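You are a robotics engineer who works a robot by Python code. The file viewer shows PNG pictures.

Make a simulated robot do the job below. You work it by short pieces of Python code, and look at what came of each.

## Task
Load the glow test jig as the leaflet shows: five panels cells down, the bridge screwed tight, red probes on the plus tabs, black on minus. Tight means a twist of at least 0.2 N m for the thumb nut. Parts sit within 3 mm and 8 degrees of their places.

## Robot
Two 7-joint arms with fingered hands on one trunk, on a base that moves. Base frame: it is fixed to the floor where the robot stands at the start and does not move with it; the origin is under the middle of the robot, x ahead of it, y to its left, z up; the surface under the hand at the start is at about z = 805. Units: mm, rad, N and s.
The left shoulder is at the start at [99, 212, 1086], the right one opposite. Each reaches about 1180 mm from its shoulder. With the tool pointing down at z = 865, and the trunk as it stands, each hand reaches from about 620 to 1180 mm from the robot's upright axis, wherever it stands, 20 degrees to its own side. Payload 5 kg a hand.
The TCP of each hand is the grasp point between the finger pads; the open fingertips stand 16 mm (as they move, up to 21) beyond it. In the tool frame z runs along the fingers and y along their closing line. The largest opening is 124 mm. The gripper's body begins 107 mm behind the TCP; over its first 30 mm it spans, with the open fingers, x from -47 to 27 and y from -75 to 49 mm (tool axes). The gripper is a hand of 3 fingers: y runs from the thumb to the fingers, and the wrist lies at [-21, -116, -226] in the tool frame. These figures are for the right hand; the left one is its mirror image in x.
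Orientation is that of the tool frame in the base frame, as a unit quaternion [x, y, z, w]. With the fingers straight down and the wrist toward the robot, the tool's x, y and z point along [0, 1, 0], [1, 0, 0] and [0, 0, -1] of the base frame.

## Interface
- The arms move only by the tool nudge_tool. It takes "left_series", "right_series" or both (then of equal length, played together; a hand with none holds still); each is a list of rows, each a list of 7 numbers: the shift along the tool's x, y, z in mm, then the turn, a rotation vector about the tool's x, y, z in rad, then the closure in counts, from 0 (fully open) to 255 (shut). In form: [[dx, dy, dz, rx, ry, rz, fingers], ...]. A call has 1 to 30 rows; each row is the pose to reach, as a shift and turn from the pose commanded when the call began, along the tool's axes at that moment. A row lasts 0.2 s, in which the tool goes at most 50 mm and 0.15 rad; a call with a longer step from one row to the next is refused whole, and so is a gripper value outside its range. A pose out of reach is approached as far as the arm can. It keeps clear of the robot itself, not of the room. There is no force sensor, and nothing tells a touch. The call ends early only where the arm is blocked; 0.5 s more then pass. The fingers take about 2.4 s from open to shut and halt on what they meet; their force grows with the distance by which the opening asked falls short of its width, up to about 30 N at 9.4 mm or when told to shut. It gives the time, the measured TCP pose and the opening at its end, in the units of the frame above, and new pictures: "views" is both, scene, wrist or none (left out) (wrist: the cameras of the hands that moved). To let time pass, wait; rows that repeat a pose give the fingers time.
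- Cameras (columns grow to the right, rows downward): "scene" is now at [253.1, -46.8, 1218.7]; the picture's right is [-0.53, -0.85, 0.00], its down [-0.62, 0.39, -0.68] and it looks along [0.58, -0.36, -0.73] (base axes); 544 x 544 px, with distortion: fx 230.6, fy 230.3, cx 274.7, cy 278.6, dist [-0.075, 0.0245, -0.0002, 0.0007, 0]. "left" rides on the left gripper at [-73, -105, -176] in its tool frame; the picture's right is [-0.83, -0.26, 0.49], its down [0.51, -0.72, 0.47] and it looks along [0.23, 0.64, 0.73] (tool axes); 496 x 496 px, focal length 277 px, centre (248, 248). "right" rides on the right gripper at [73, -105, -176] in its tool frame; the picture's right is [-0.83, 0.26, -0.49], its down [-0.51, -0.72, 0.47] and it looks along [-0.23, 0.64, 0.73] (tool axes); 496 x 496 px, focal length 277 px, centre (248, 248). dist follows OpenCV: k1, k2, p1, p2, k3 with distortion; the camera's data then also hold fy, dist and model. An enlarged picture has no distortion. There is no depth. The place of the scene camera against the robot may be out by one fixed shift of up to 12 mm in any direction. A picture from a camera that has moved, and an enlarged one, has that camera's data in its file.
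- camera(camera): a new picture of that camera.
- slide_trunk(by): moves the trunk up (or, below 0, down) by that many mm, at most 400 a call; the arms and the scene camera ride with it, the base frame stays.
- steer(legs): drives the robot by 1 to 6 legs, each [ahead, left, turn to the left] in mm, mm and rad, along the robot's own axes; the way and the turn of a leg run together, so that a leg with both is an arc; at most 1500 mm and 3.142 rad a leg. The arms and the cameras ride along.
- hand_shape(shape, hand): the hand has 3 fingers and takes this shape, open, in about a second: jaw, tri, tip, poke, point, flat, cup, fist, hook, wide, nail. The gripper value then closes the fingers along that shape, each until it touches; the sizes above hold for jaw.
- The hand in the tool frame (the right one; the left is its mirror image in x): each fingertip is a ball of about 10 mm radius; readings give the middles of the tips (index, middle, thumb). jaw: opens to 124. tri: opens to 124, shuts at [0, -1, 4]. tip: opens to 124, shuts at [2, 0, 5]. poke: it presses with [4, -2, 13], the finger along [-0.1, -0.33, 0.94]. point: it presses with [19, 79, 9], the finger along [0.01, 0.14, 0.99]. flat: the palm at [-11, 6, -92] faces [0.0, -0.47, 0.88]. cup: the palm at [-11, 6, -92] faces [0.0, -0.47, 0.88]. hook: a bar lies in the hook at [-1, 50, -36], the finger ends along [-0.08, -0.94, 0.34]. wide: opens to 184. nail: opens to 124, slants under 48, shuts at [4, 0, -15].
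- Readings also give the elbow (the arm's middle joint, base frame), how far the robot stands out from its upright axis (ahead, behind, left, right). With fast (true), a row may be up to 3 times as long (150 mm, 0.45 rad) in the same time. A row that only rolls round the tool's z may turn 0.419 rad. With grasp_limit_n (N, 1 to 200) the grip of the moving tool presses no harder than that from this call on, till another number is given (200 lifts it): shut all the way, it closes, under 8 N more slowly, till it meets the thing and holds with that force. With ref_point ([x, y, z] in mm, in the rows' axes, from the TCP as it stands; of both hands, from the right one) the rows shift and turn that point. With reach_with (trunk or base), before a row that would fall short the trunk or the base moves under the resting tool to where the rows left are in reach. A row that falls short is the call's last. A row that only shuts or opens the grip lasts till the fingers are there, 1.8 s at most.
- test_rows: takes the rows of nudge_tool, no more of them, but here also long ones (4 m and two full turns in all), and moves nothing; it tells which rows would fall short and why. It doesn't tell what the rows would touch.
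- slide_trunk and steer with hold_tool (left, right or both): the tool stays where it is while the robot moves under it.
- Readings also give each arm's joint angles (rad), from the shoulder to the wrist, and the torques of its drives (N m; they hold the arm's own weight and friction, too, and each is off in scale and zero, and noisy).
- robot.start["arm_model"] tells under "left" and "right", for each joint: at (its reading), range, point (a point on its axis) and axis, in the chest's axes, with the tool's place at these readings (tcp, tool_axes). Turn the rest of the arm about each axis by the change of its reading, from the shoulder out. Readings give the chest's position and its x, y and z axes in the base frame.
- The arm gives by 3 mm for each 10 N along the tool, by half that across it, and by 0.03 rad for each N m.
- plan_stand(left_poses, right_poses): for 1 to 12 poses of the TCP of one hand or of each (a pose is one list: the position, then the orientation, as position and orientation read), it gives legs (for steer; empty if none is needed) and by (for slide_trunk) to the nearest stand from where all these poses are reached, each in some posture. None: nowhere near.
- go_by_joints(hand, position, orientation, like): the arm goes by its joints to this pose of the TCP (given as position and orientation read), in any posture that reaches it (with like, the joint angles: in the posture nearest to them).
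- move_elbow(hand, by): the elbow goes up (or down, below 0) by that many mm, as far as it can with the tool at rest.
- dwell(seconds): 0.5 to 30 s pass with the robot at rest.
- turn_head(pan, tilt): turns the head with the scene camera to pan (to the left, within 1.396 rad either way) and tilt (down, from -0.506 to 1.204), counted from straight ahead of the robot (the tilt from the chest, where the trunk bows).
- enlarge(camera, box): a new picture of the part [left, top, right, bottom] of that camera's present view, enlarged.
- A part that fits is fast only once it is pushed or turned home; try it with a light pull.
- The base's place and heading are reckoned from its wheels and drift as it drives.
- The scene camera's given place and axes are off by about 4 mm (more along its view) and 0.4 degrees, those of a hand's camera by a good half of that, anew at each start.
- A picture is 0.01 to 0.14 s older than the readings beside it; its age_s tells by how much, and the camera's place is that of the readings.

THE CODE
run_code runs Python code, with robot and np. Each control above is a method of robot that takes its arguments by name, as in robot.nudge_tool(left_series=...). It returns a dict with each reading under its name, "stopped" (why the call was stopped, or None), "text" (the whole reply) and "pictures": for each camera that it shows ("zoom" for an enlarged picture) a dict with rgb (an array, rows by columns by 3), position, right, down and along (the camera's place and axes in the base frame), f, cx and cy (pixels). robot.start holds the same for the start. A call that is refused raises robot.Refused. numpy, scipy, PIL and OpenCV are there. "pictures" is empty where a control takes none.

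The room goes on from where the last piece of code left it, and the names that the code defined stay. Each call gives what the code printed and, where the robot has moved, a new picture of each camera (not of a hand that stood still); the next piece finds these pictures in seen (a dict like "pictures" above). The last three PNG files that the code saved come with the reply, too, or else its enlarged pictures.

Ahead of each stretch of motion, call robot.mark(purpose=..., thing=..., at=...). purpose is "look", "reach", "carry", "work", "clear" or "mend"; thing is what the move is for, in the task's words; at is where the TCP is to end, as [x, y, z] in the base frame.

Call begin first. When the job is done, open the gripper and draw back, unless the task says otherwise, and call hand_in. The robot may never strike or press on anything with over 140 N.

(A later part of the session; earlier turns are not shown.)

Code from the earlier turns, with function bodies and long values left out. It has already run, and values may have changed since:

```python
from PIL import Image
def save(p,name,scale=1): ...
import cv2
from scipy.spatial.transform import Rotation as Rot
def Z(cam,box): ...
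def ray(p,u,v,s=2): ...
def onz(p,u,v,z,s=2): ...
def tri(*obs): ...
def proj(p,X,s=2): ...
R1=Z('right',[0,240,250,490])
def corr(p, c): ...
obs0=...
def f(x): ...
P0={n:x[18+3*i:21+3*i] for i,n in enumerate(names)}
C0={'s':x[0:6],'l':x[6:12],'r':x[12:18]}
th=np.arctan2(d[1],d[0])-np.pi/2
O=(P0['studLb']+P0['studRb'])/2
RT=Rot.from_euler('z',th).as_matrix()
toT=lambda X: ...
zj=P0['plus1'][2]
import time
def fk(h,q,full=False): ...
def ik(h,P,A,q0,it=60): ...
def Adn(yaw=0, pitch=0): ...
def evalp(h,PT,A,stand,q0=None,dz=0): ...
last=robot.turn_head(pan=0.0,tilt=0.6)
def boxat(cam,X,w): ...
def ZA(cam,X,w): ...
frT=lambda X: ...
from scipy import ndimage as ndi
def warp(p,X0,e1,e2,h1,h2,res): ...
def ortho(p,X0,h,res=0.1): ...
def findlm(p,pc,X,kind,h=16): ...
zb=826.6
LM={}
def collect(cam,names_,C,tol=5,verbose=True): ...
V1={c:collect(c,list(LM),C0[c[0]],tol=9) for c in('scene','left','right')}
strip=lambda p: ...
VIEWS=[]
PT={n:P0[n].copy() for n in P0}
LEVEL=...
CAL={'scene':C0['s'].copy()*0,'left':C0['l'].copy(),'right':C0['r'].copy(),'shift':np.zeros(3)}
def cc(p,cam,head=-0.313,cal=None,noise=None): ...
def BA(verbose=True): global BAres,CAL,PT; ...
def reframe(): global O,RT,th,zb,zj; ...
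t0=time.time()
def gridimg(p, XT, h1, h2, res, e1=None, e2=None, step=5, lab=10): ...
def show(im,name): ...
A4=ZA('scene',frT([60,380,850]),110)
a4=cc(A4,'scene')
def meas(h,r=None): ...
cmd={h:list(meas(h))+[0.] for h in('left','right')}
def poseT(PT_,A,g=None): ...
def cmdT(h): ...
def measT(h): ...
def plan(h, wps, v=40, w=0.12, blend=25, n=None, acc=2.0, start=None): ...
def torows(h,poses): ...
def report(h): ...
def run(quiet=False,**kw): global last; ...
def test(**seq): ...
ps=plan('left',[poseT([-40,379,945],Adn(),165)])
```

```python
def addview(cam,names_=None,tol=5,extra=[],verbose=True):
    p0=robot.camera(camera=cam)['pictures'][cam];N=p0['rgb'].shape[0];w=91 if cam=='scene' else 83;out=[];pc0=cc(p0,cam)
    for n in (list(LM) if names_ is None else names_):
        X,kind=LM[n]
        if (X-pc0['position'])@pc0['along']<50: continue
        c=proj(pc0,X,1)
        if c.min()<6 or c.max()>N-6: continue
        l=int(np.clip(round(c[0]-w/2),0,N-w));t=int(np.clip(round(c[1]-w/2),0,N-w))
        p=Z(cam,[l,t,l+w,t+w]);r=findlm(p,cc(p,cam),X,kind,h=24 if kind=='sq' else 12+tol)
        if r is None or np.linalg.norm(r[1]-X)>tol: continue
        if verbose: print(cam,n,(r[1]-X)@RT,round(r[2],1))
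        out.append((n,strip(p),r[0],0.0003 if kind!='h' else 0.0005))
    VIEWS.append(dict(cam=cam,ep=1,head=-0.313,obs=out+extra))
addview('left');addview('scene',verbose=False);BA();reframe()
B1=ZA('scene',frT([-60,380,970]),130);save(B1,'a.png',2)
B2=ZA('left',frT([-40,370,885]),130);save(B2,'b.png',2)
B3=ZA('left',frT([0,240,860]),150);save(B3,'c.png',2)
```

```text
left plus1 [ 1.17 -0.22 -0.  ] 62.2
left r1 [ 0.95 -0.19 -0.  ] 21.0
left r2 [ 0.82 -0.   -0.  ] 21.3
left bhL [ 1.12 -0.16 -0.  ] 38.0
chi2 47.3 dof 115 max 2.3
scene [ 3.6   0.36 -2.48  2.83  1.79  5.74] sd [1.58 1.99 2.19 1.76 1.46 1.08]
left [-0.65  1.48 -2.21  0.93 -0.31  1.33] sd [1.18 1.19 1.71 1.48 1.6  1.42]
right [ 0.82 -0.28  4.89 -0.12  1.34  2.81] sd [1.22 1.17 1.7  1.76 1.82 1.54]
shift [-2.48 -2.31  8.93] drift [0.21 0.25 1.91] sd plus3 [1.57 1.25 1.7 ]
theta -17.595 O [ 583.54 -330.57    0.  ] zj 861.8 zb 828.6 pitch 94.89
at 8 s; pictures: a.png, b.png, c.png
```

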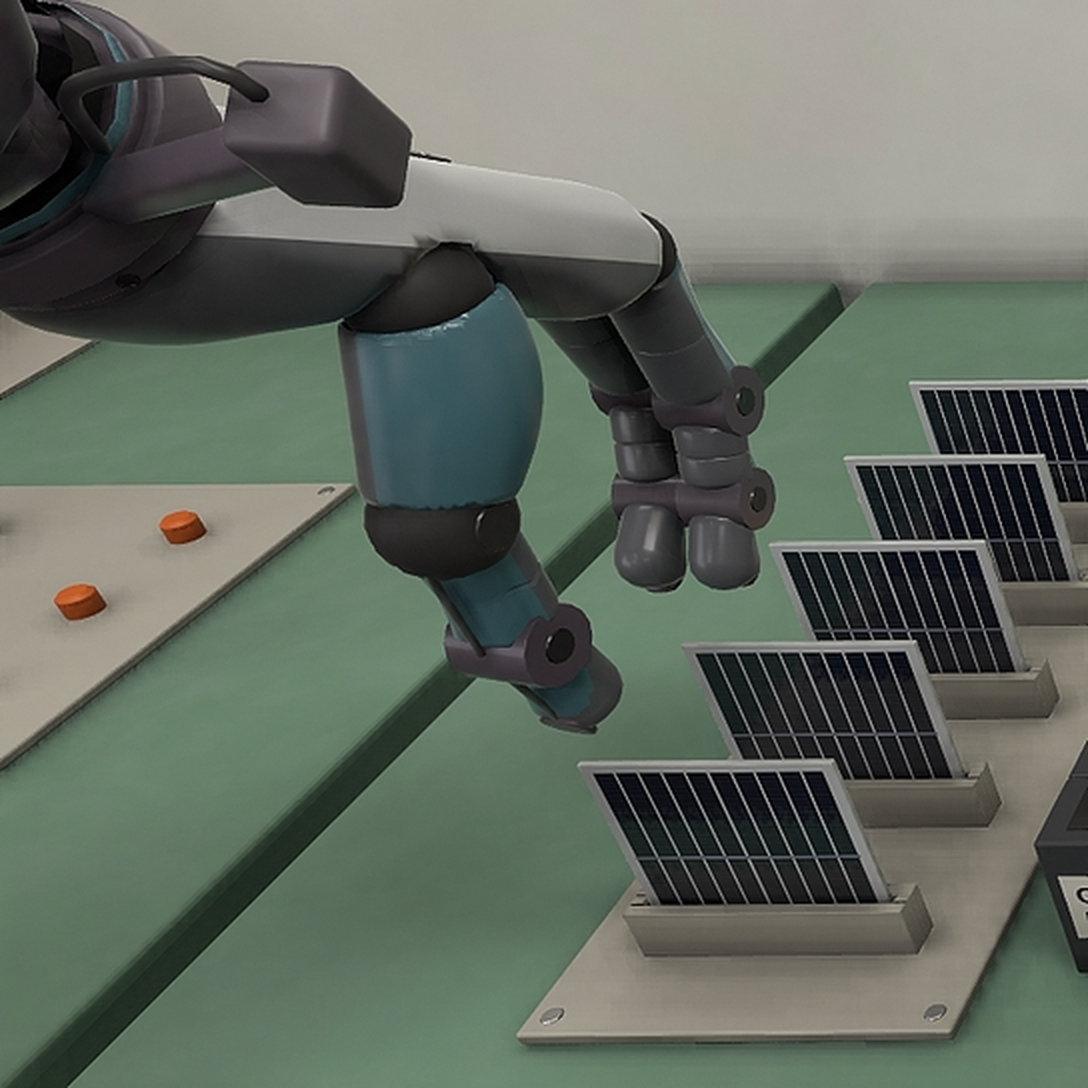

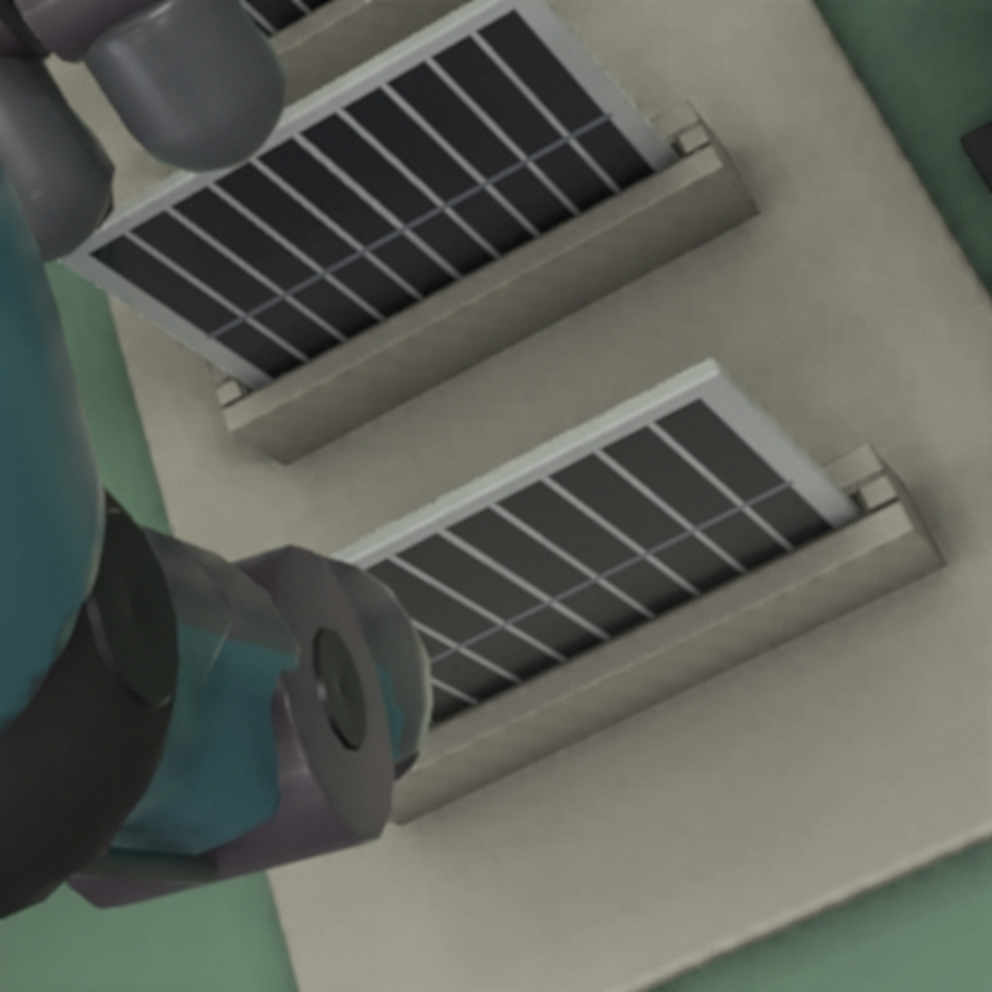

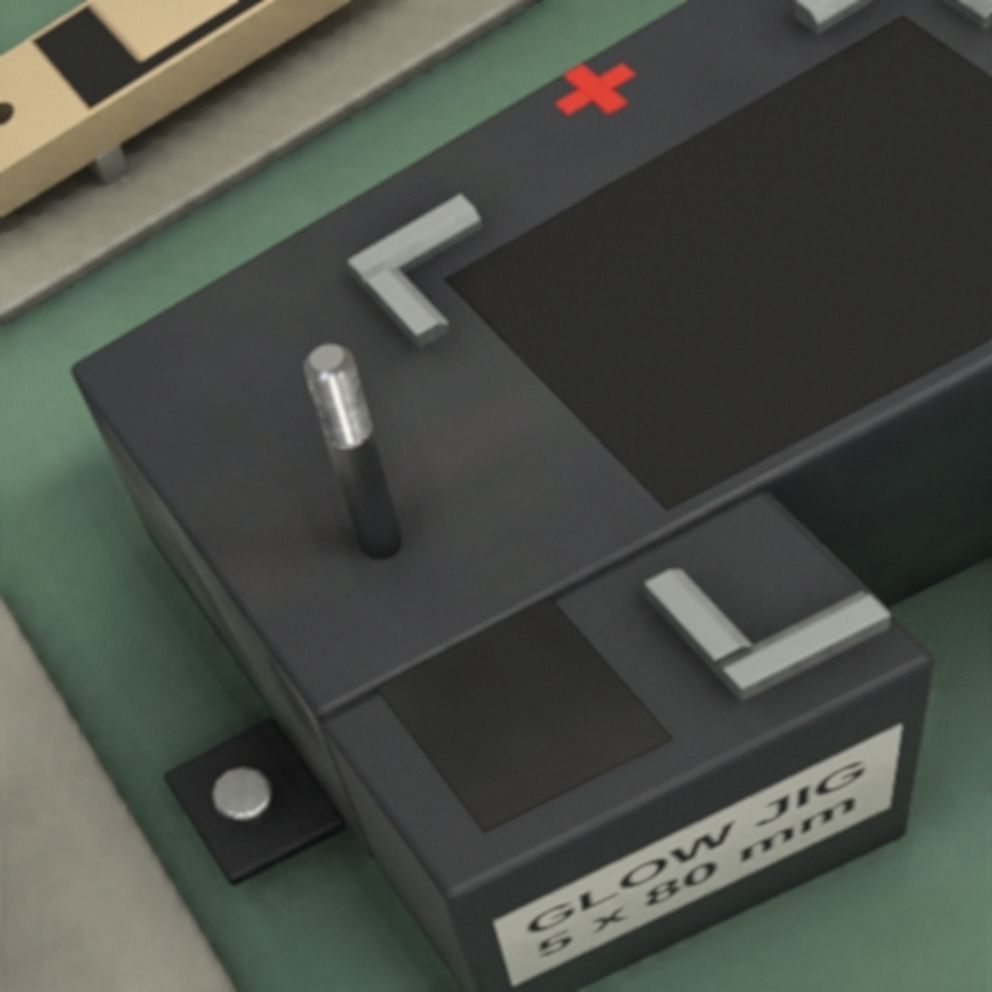

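```python
def big(p,s=2): return np.ascontiguousarray(np.array(Image.fromarray(p['rgb']).resize((p['rgb'].shape[1]*s,)*2,Image.LANCZOS)))
def sphere_outline(pc,X,r,n=60):
    d=X-pc['position'];D=np.linalg.norm(d);d/=D;a=np.cross(d,[0.3,0.2,1]);a/=np.linalg.norm(a);b=np.cross(d,a);t=np.linspace(0,2*np.pi,n)
    return proj(pc,X-d*r*r/D+r*np.sqrt(1-r*r/D/D)*(np.outer(np.cos(t),a)+np.outer(np.sin(t),b)))
def poly(im,uv,col=(255,255,0),closed=False):
    cv2.polylines(im,[np.round((np.array(uv)-0.5)*8).astype(np.int32).reshape(-1,1,2)],closed,col,1,cv2.LINE_AA,3)
def tipsW(h):
    p,A=meas(h);return p+np.array(last[h+'_fingertips'])@A.T
b1=cc(B1,'scene');b2=cc(B2,'left')
for pc,nm in((b1,'a.png'),(b2,'b.png')):
    im=big(pc)
    for X in tipsW('left'): poly(im,sphere_outline(pc,X,10))
    show(im,nm)
X,e=tri((b1,832,760),(b2,714,364));print('p1 top R',toT(X),e)
print('p1 top L',toT(onz(b1,579,764,X[2])),'p2',toT(onz(b1,683,646,X[2])),toT(onz(b1,915,643,X[2])))
p_,A_=meas('left')
X,e=tri((b1,560,646),(b2,340,688));print('thumb joint',A_.T@(X-p_),e)
X,e=tri((b1,481,520),(b2,140,620));print('thumb joint2',A_.T@(X-p_),e)
```

```text
p1 top R [-39.81 340.11 886.15] [0.17 0.17]
p1 top L [-40.87 418.85 886.15] p2 [ 20.2  418.3  886.15] [ 20.84 339.44 886.15]
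thumb joint [-12.17 -44.67 -21.51] [0.08 0.08]
thumb joint2 [-18.65 -54.58 -68.52] [1.11 1.11]
at 8 s; pictures: a.png, b.png
```

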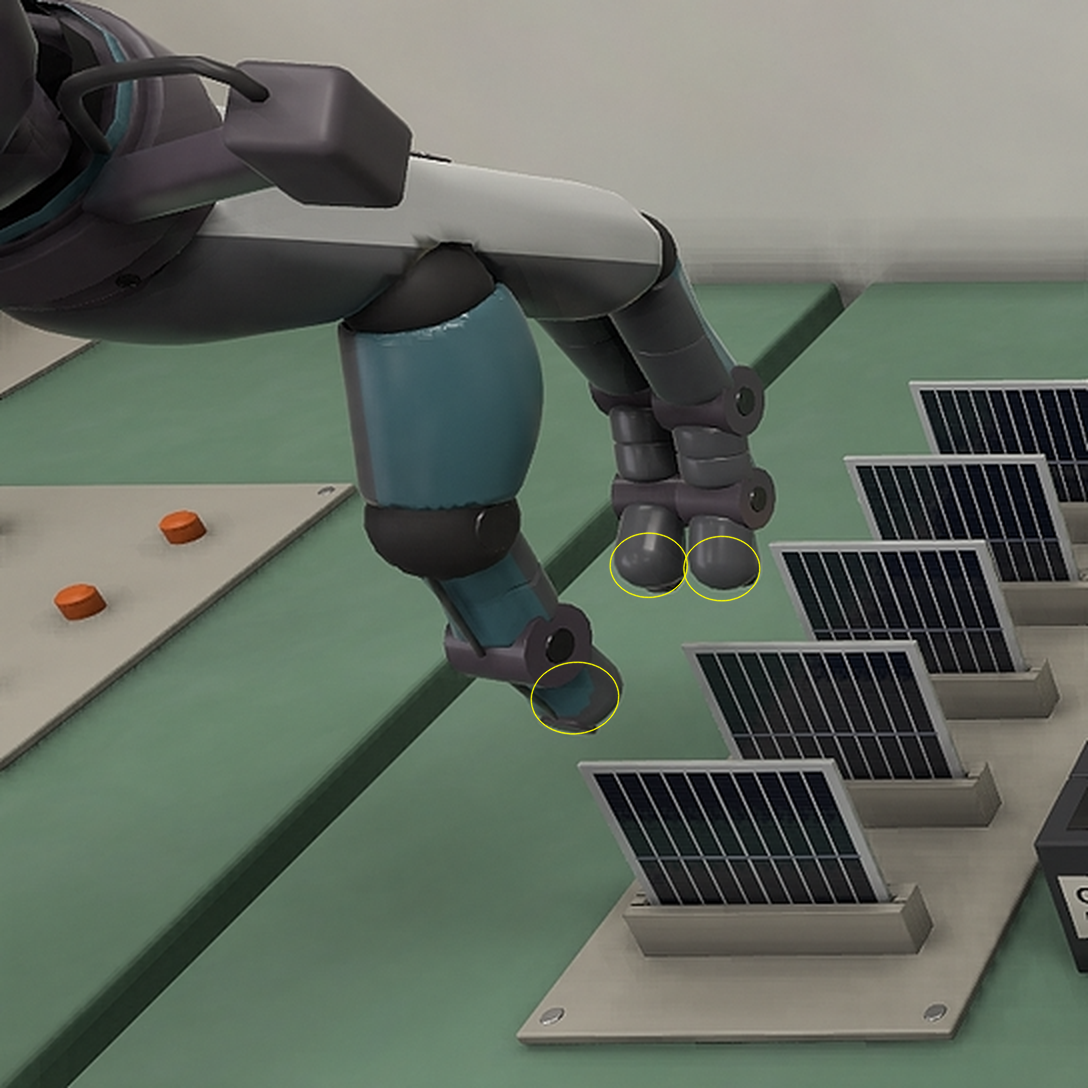

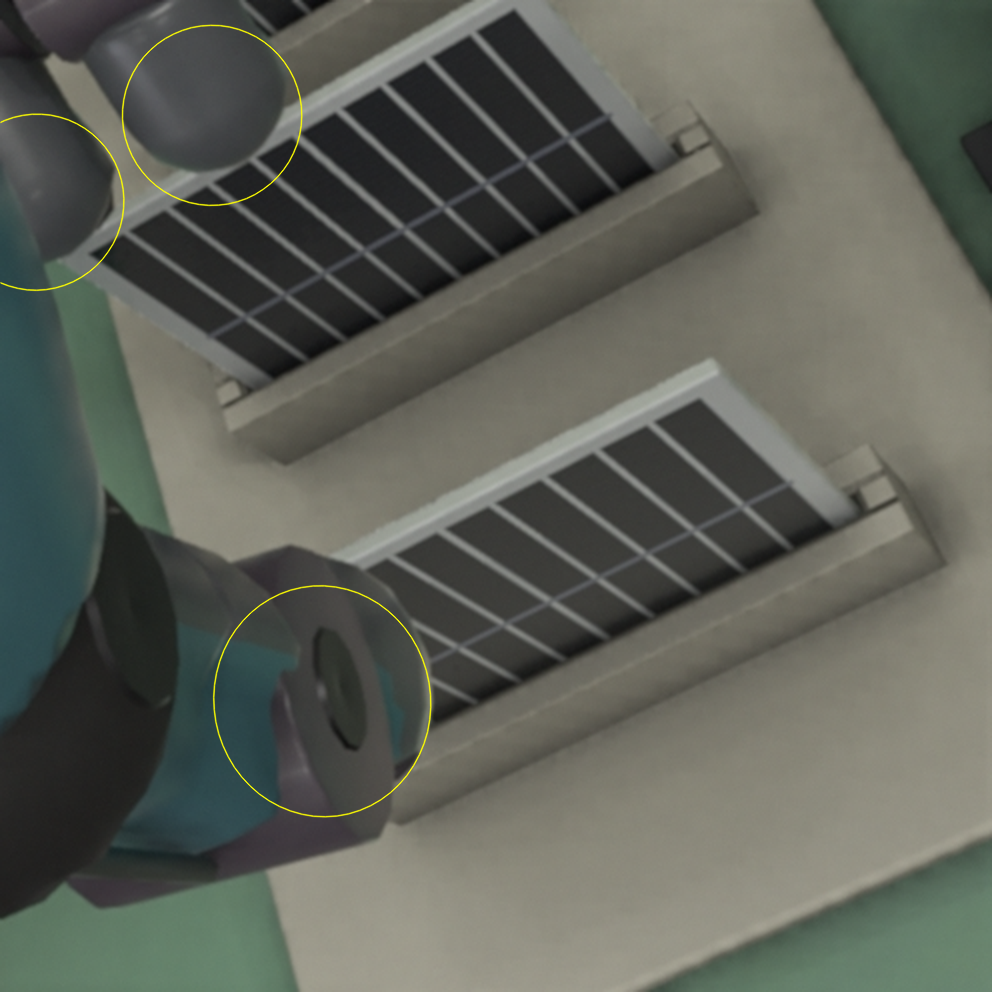

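```python
def hold(pose,g,n=1): return [(pose[0],pose[1],g)]*n
robot.mark(purpose='reach',thing='first panel',at=list(frT([-40,380,883.3])))
ps=plan('left',[poseT([-39.8,380.1,883.5],Adn(),205)],v=20)
run(left=ps+hold(ps[-1],255,2),grasp_limit_n=20);print(last['left_fingertips'])
B1=ZA('scene',frT([-40,380,880]),91);save(B1,'a.png',2)
B2=ZA('left',frT([-40,375,875]),160);save(B2,'b.png',2)
```

```text
left at [-39.4  379.83 884.9 ] err [ 0.4  -0.27  1.4 ] rot err mrad [ 1.61 -1.18  0.5 ] gap 0.1 g 255 q [ 1.77  1.28 -1.04  2.14  1.05 -1.3   0.86]
[[-8.2, 6.7, 3.8], [15.3, 6.7, 4.6], [0.0, -10.3, 2.6]]
at 11 s; pictures: scene, left, a.png, b.png
```

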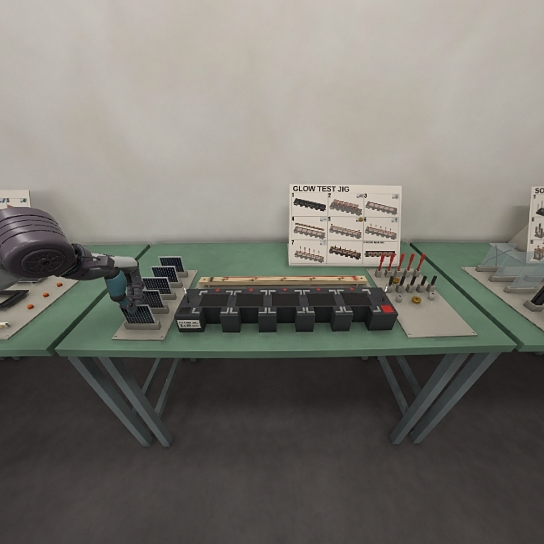

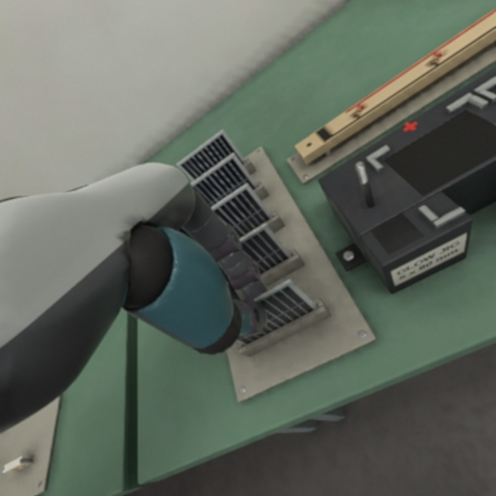

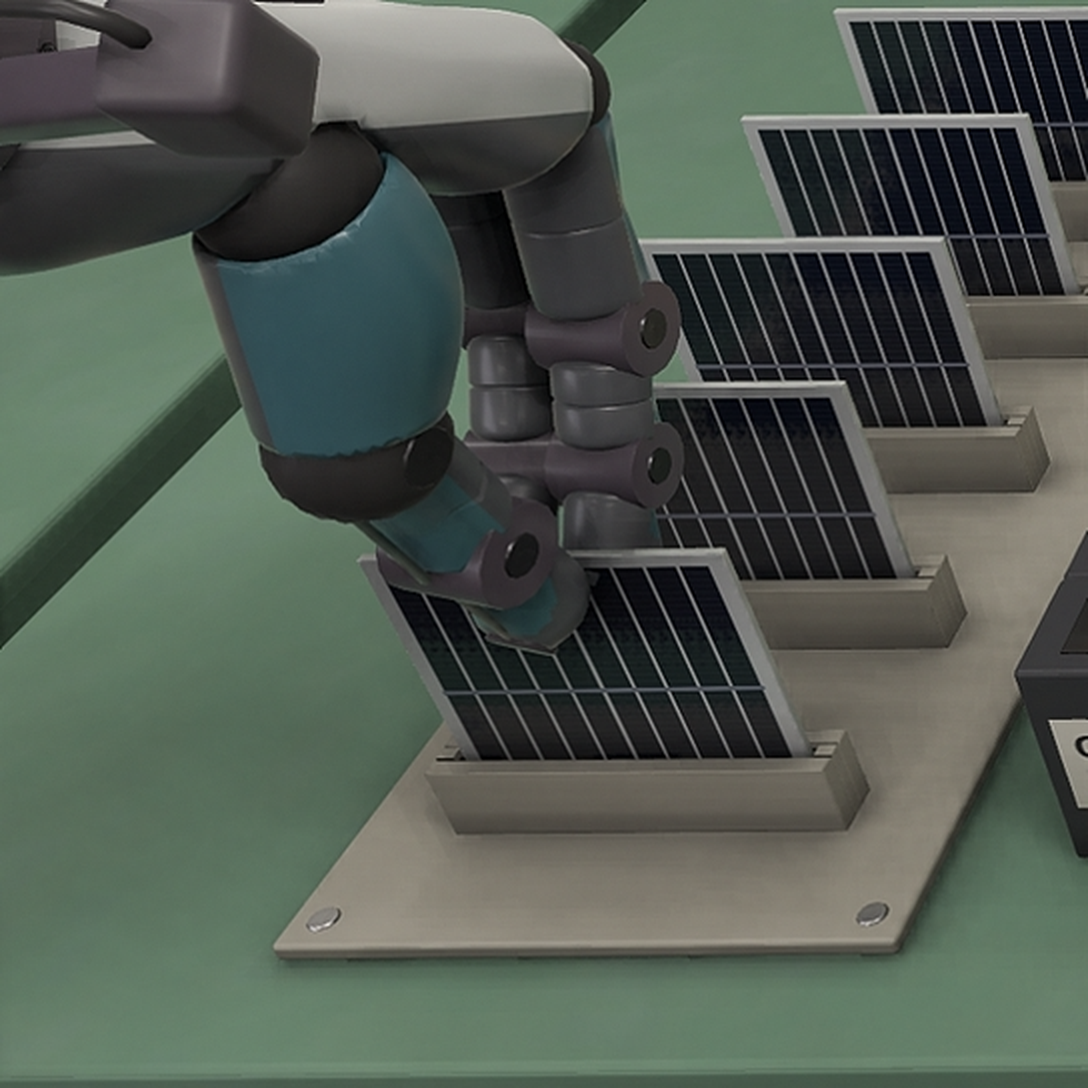

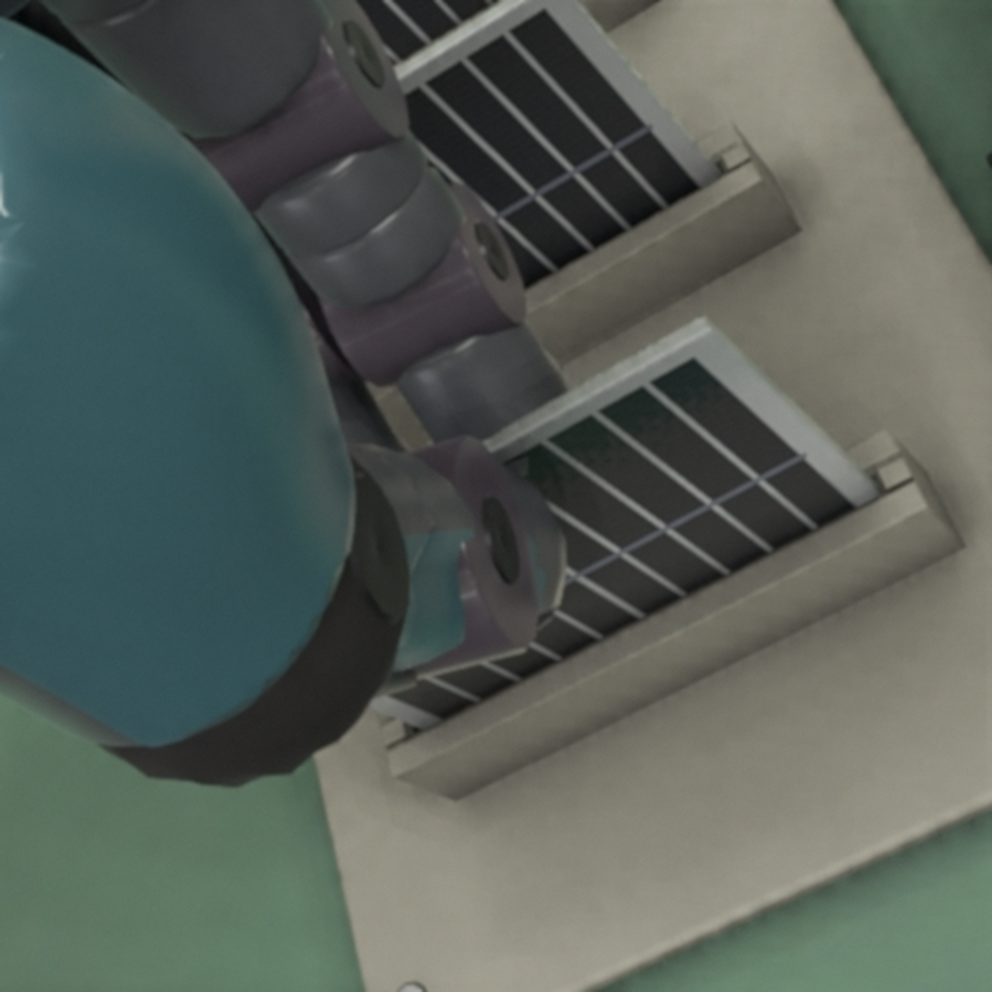

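```python
addview('left',verbose=False)
robot.mark(purpose='carry',thing='first panel',at=list(frT([-37,190,863])))
ps=plan('left',[poseT([-39.8,380.1,915],Adn())+(14,),poseT([-48,372,965],Adn(0,8))],v=30)
run(left=ps);print(last['left_fingertips'])
B1=ZA('scene',frT([-40,372,935]),91);save(B1,'a.png',2)
B2=ZA('left',frT([-43,367,950]),160);save(B2,'b.png',2)
```

```text
left at [-47.01 372.07 965.2 ] err [0.99 0.07 0.2 ] rot err mrad [-0.27  0.74  4.03] gap 0.1 g 255 q [ 1.83  1.3  -0.95  2.22  1.05 -1.34  0.89]
[[-8.2, 6.7, 3.8], [15.3, 6.7, 4.6], [0.0, -10.3, 2.6]]
at 13 s; pictures: scene, left, a.png, b.png
```

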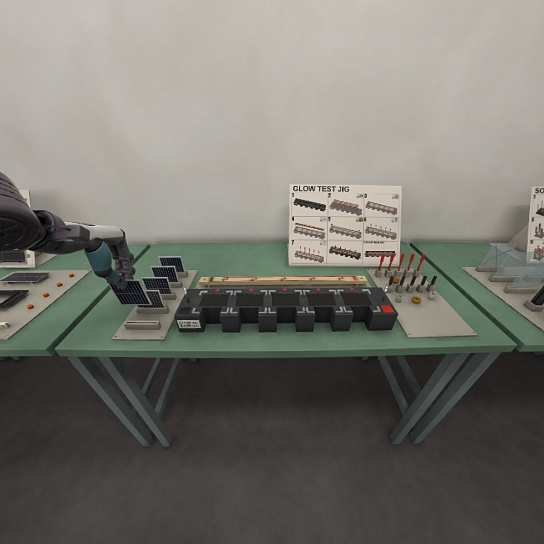

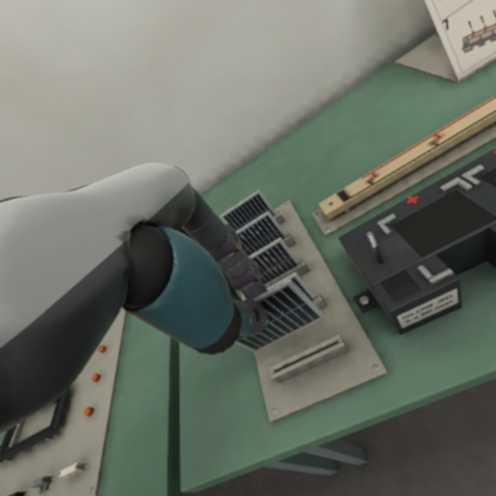

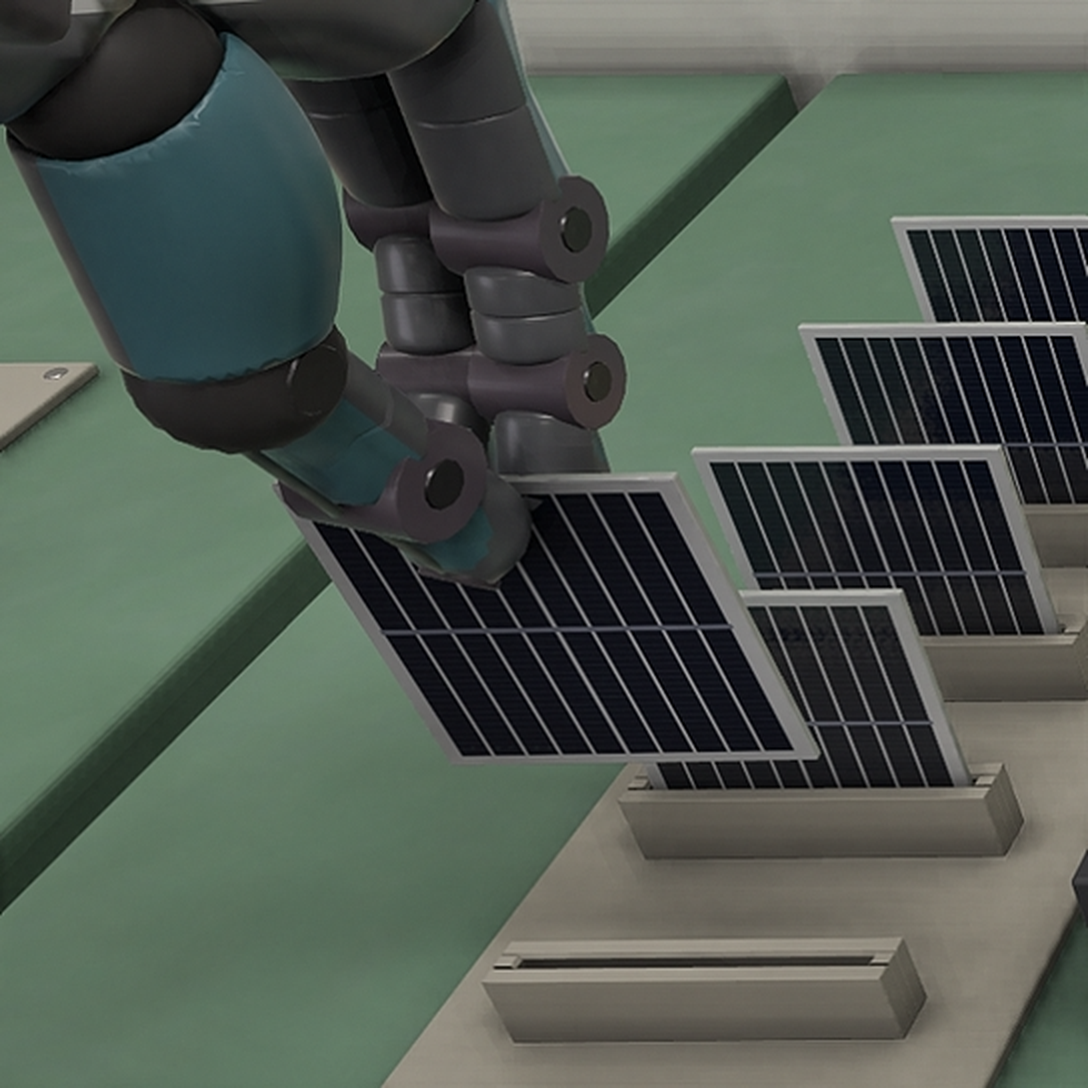

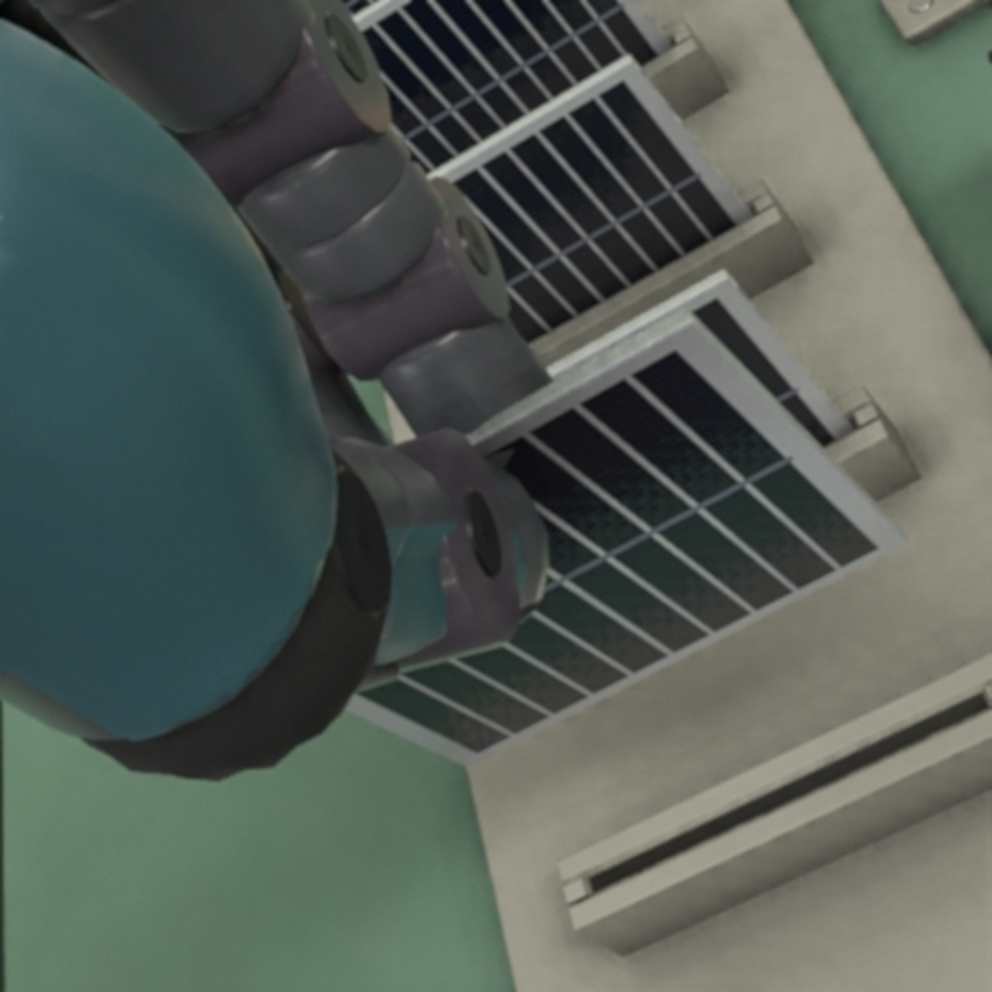

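```python
addview('left',verbose=False);BA();reframe()
b1=cc(B1,'scene');b2=cc(B2,'left');p_,A_=meas('left')
for a,b in [((676,480),(689,320)),((817,758),(906,540)),((449,764),(470,768))]:
    X,e=tri((b1,)+a,(b2,)+b);print(A_.T@(X-p_),e)
X,e=tri((b1,443,483),(b2,484,532));print('thumb joint',A_.T@(X-p_),e)
X,e=tri((b1,311,384),(b2,362,555));print('thumb joint2',A_.T@(X-p_),e)
X,e=tri((b1,499,588),(b2,517,618));print('nail',A_.T@(X-p_),e)
X,e=tri((b1,538,503),(b2,505,462));print('patch',A_.T@(X-p_),e)
```

```text
chi2 53.1 dof 131 max 2.3
scene [ 3.62  0.3  -2.44  2.61  1.76  5.67] sd [1.57 1.99 2.19 1.71 1.4  1.02]
left [-0.99  1.19 -2.31  1.25 -0.56  1.14] sd [1.16 1.17 1.61 1.31 1.51 1.29]
right [ 1.08 -0.42  4.76 -0.13  1.56  2.76] sd [1.21 1.16 1.62 1.74 1.78 1.5 ]
shift [-2.5  -2.15  9.24] drift [0.15 0.24 1.82] sd plus3 [1.45 1.22 1.53]
theta -17.589 O [ 583.95 -330.59    0.  ] zj 861.69 zb 828.4 pitch 94.97
[-39.71  -0.69  -1.81] [0.15 0.15]
[-40.84  -5.36  76.28] [0.23 0.23]
[37.43 -6.9  75.11] [0.42 0.42]
thumb joint [-14.36 -23.05 -22.07] [0.29 0.29]
thumb joint2 [-18.43 -40.18 -60.9 ] [0.27 0.27]
nail [ -1.85 -14.39  15.6 ] [1.48 1.48]
patch [-10.69  -2.29   2.98] [0.29 0.29]
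at 13 s; pictures: 135_zoom.png, 136_zoom.png, 137_zoom.png
```

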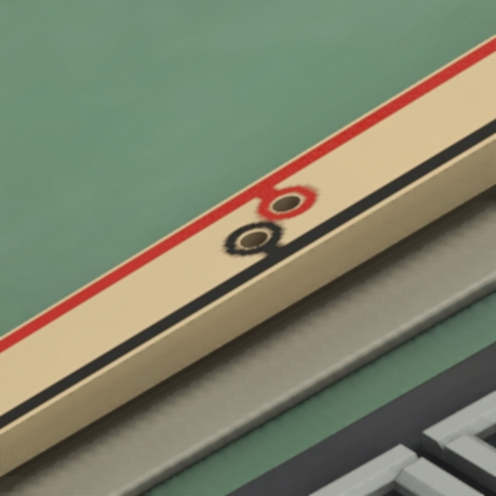

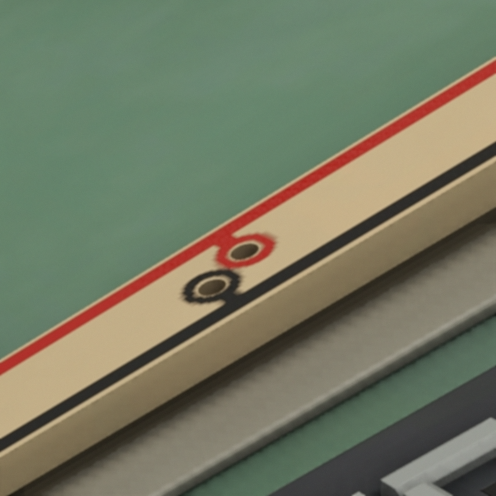

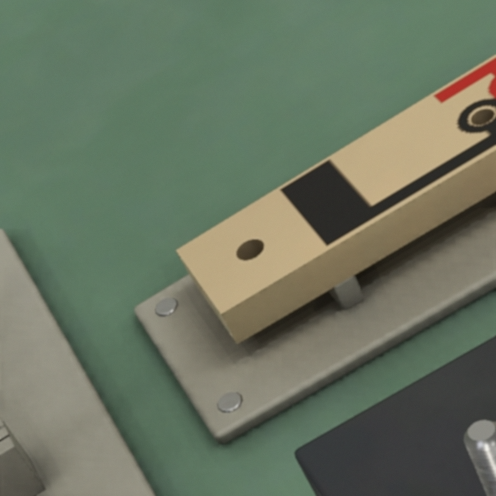

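```python
TOOLOBS=[]
def addtool(cam,name,p,uv,h,sig):
    pp,AA=meas(h);TOOLOBS.append((cam,name,strip(p),np.array(uv,float),pp,AA,sig))
for n,a,b in [('Lth1',(443,483),(484,532)),('Lin1',(597,381),(473,244)),('Lin2',(575,229),(346,47))]:
    addtool('scene',n,B1,a,'left',0.001);addtool('left',n,B2,b,'left',0.001)
pan=np.array([[x,-0.7-0.068*(z+2),z] for x in np.linspace(-40,40,9) for z in np.linspace(-2,77,9)])
def clear_of(ps,pts,verbose=True):
    m={'stud':1e9,'jig':1e9,'rack':1e9}
    for P,A,g in ps:
        W=toT(P+pts@A.T)
        m['stud']=min(m['stud'],np.sqrt(W[:,0]**2+(np.abs(W[:,1])-258)**2+np.maximum(0,W[:,2]-911)**2).min())
        k=(np.abs(W[:,1])<280)&(np.abs(W[:,0])<58)
        if k.any(): m['jig']=min(m['jig'],(W[k,2]-zj).min())
        k=(W[:,1]>335)&(W[:,0]>15)
        if k.any(): m['rack']=min(m['rack'],(W[k,2]-887).min())
    print({k:round(v,1) for k,v in m.items()})
ps=plan('left',[poseT([-70,285,978],Adn(0,48)),poseT([-55,196,940],Adn(0,78)),poseT([-39,190.5,895],Adn(0,80))+(20,)],v=40)
print(len(ps));clear_of(ps,pan);test(left=ps)
```

```text
15
{'stud': np.float64(8.3), 'jig': np.float64(14.0), 'rack': 1000000000.0}
left hand would fall short: row 6, 7, 8, 9, 10, 11, 12, 13, 14, 15 (row 6: joint 4 at its end (1 is at the shoulder); short by 10.0 mm and 0.07 rad; another posture of the arm reaches the last pose; with reach_with the robot looks for a place from which the rows are in reach)
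left fingertips at the last pose, as now bent (base frame): [[607.0, -147.0, 900.0], [615.0, -125.0, 901.0], [605.0, -138.0, 884.0]]
at 13 s; pictures: scene
```

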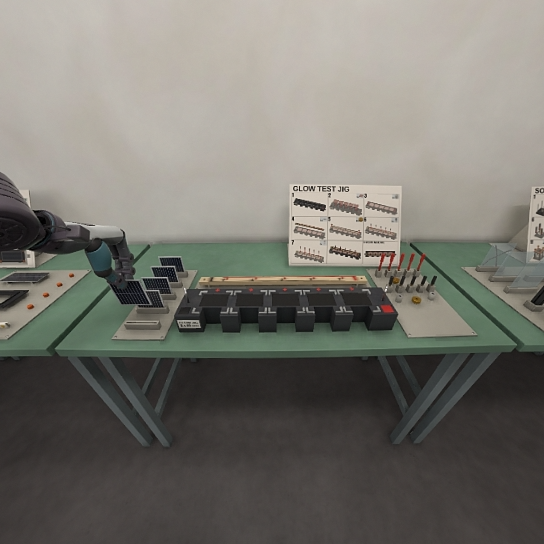

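```python
def sim(h,ps,every=1,verbose=True):
    cp=np.array(last['chest position']);cA=np.array(last['chest axes']).T;q=np.array(last[h+'_joint angles']);out=[]
    for i,(P,A,g) in enumerate(ps):
        q,e,m,pts=ik(h,cA.T@(P-cp),cA.T@A,q,it=20);out.append((q,e,m))
        if verbose and i%every==0: print(i,toT(P).round(),q,round(e,1),round(m,2),toT(cA@pts[3]+cp).round())
    return out
ps=plan('left',[poseT([-22,300,1000],Adn(0,35)),poseT([-15,200,975],Adn(0,66)),poseT([-34,190.5,915],Adn(0,79)),poseT([-39,190.5,895],Adn(0,80))+(15,)],v=40)
print(len(ps));clear_of(ps,pan);sim('left',ps);test(left=ps);print(toT(last['chest position']))
```

```text
14
{'stud': np.float64(22.6), 'jig': np.float64(14.0), 'rack': np.float64(42.4)}
0 [-47. 367. 967.] [ 1.83  1.31 -0.96  2.24  1.02 -1.31  0.91] 0.0 0.27 [-488.  704. 1055.]
1 [-42. 354. 974.] [ 1.82  1.31 -0.96  2.28  0.92 -1.28  0.97] 0.0 0.23 [-487.  704. 1053.]
2 [-35. 336. 982.] [ 1.8   1.3  -0.96  2.33  0.78 -1.24  1.06] 0.0 0.18 [-484.  703. 1048.]
3 [-29. 319. 991.] [ 1.77  1.28 -0.97  2.37  0.62 -1.22  1.14] 0.0 0.14 [-477.  699. 1040.]
4 [-23. 300. 996.] [ 1.73  1.26 -0.98  2.41  0.44 -1.22  1.22] 0.0 0.1 [-468.  695. 1028.]
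5 [-21. 279. 995.] [ 1.67  1.22 -0.99  2.44  0.23 -1.23  1.3 ] 0.0 0.07 [-458.  687. 1009.]
6 [-19. 257. 989.] [ 1.59  1.17 -1.01  2.46  0.   -1.25  1.36] 0.0 0.05 [-446.  677.  983.]
7 [-17. 236. 984.] [ 1.51  1.1  -1.02  2.46 -0.23 -1.26  1.4 ] 0.0 0.05 [-435.  662.  950.]
8 [-16. 215. 977.] [ 1.42  1.03 -1.02  2.45 -0.45 -1.26  1.42] 0.0 0.07 [-428.  644.  913.]
9 [-20. 200. 961.] [ 1.31  0.98 -1.02  2.41 -0.7  -1.23  1.48] 0.0 0.1 [-436.  629.  875.]
10 [-28. 194. 934.] [ 1.18  0.94 -1.01  2.36 -0.97 -1.19  1.57] 0.0 0.15 [-457.  617.  839.]
11 [-35. 191. 911.] [ 1.09  0.91 -1.    2.31 -1.14 -1.16  1.64] 0.0 0.2 [-476.  608.  814.]
12 [-38. 191. 899.] [ 1.04  0.89 -0.97  2.29 -1.21 -1.14  1.67] 0.0 0.22 [-488.  602.  801.]
13 [-39. 190. 895.] [ 1.    0.88 -0.93  2.29 -1.23 -1.12  1.67] 0.0 0.23 [-496.  598.  791.]
every row is in reach
left fingertips at the last pose, as now bent (base frame): [[607.0, -147.0, 900.0], [615.0, -125.0, 901.0], [605.0, -138.0, 884.0]]
[-654.05   38.13 1101.8 ]
at 13 s; pictures: scene
```

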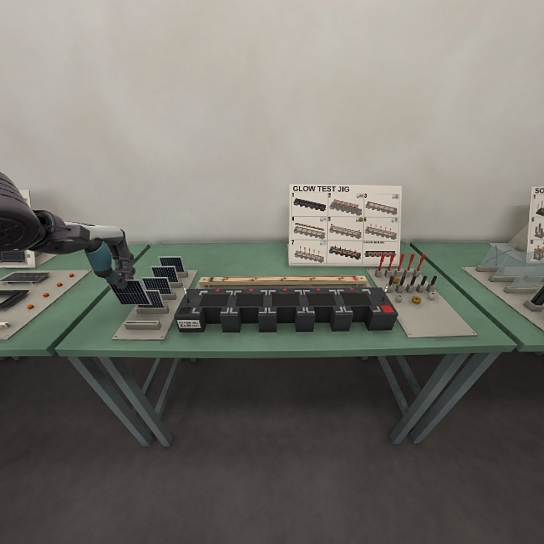

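```python
run(left=ps);print(last['left_fingertips'],last['left_elbow'],last['chest position'])
B1=ZA('scene',frT([-20,190,875]),91);save(B1,'a.png',2)
B2=ZA('left',frT([0,190,875]),200);save(B2,'b.png',2)
```

```text
left at [-39.4  189.96 894.  ] err [-0.4  -0.54 -1.  ] rot err mrad [-1.16 -3.47 -0.28] gap 0.1 g 255 q [ 1.29  0.96 -1.27  2.29 -1.18 -1.31  1.75]
[[-8.2, 6.7, 3.8], [15.3, 6.7, 4.6], [0.0, -10.3, 2.6]] [348.7, 394.8, 853.9] [-28.2, -97.0, 1099.2]
at 16 s; pictures: scene, left, a.png, b.png
```

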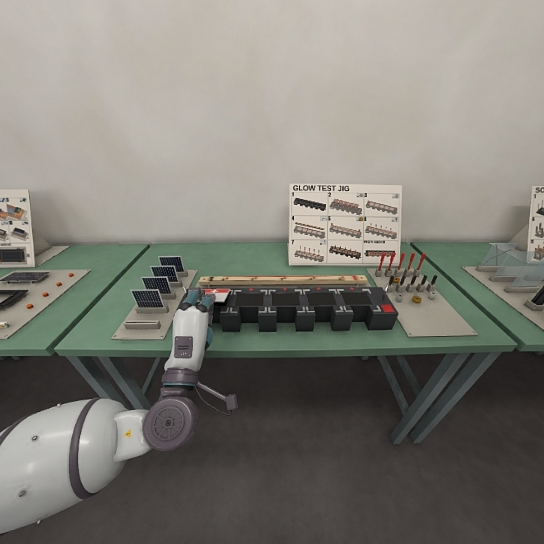

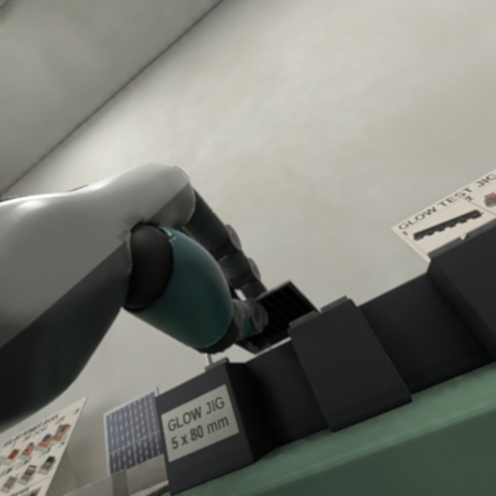

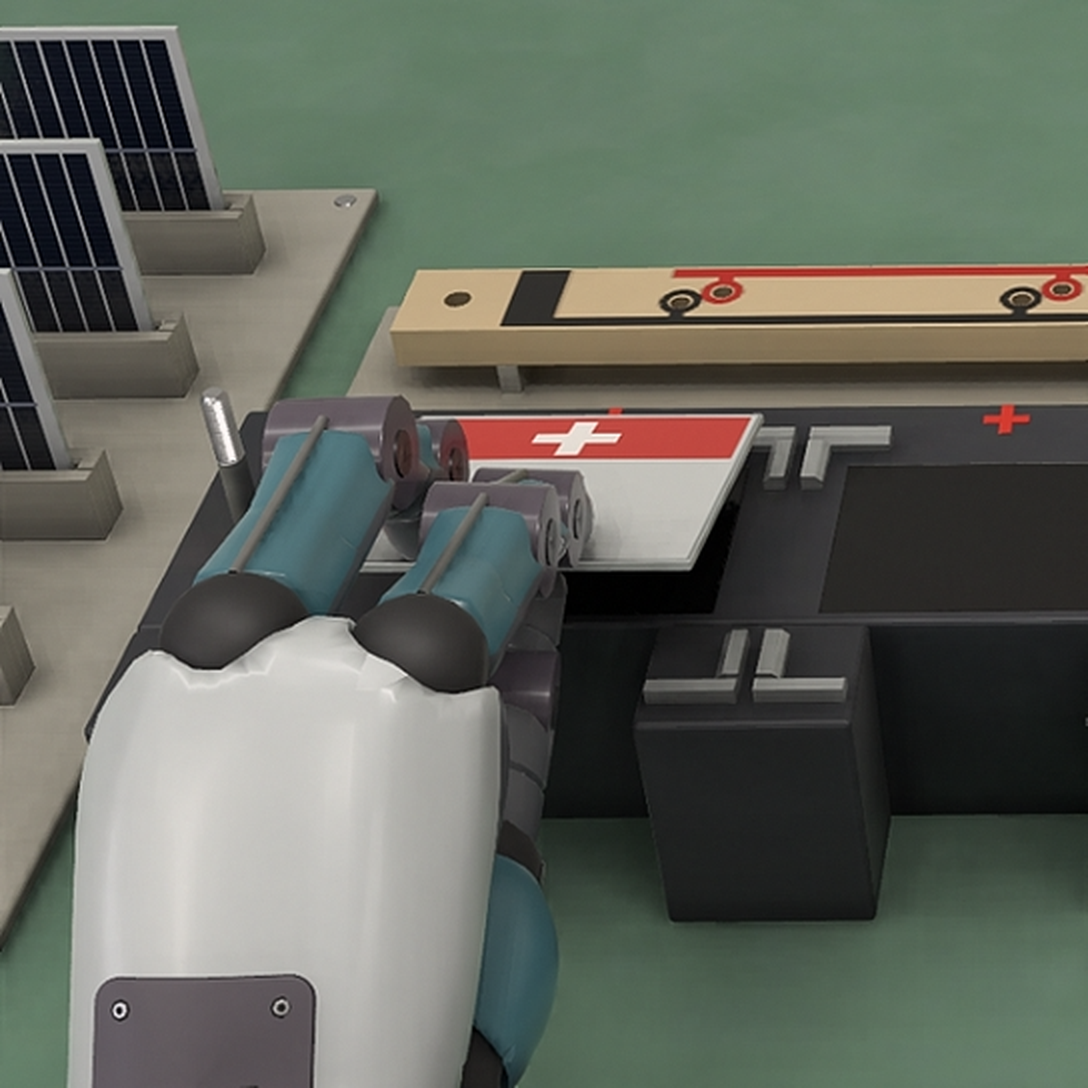

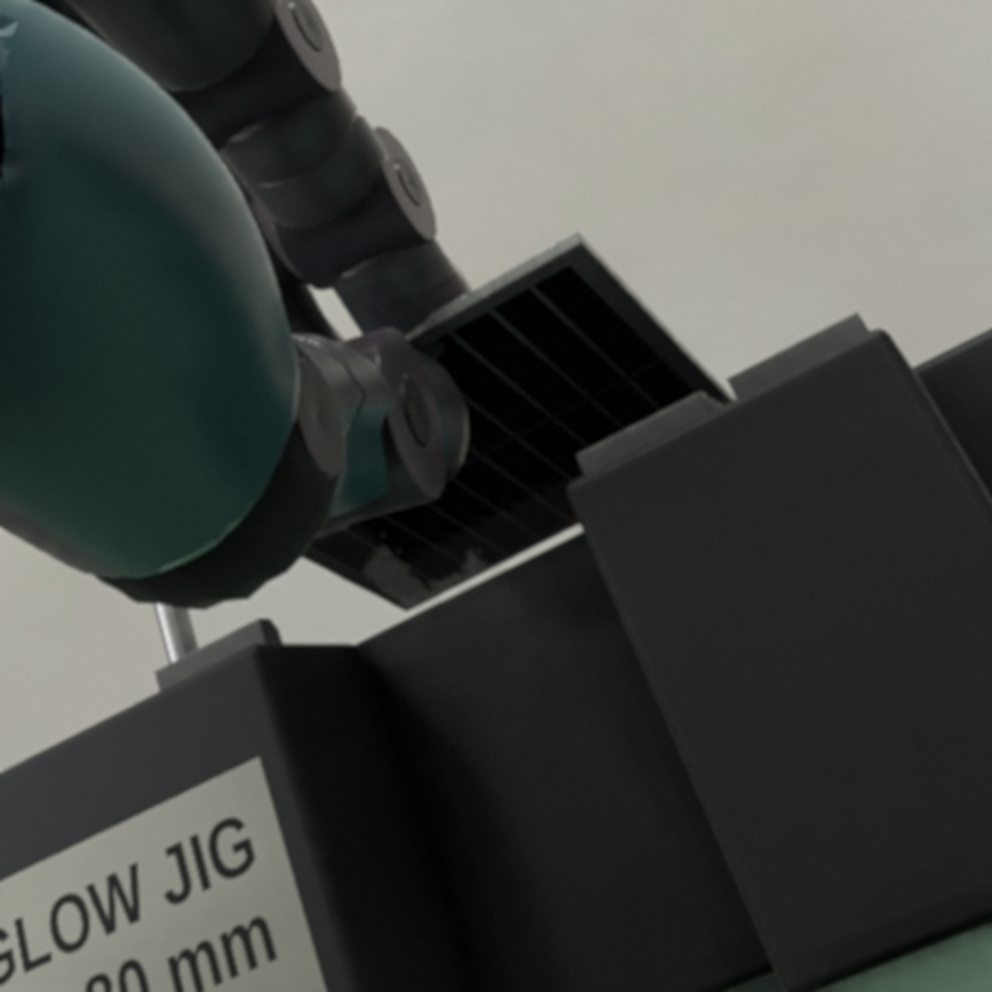

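```python
B4=Z('left',[150,355,275,480]);save(B4,'a.png',2)
B5=Z('left',[235,270,365,400]);
im=big(B5).astype(float);show(np.clip(255*(im/255)**0.55,0,255).astype(np.uint8),'b.png')
```

```text
at 16 s; pictures: a.png, b.png
```

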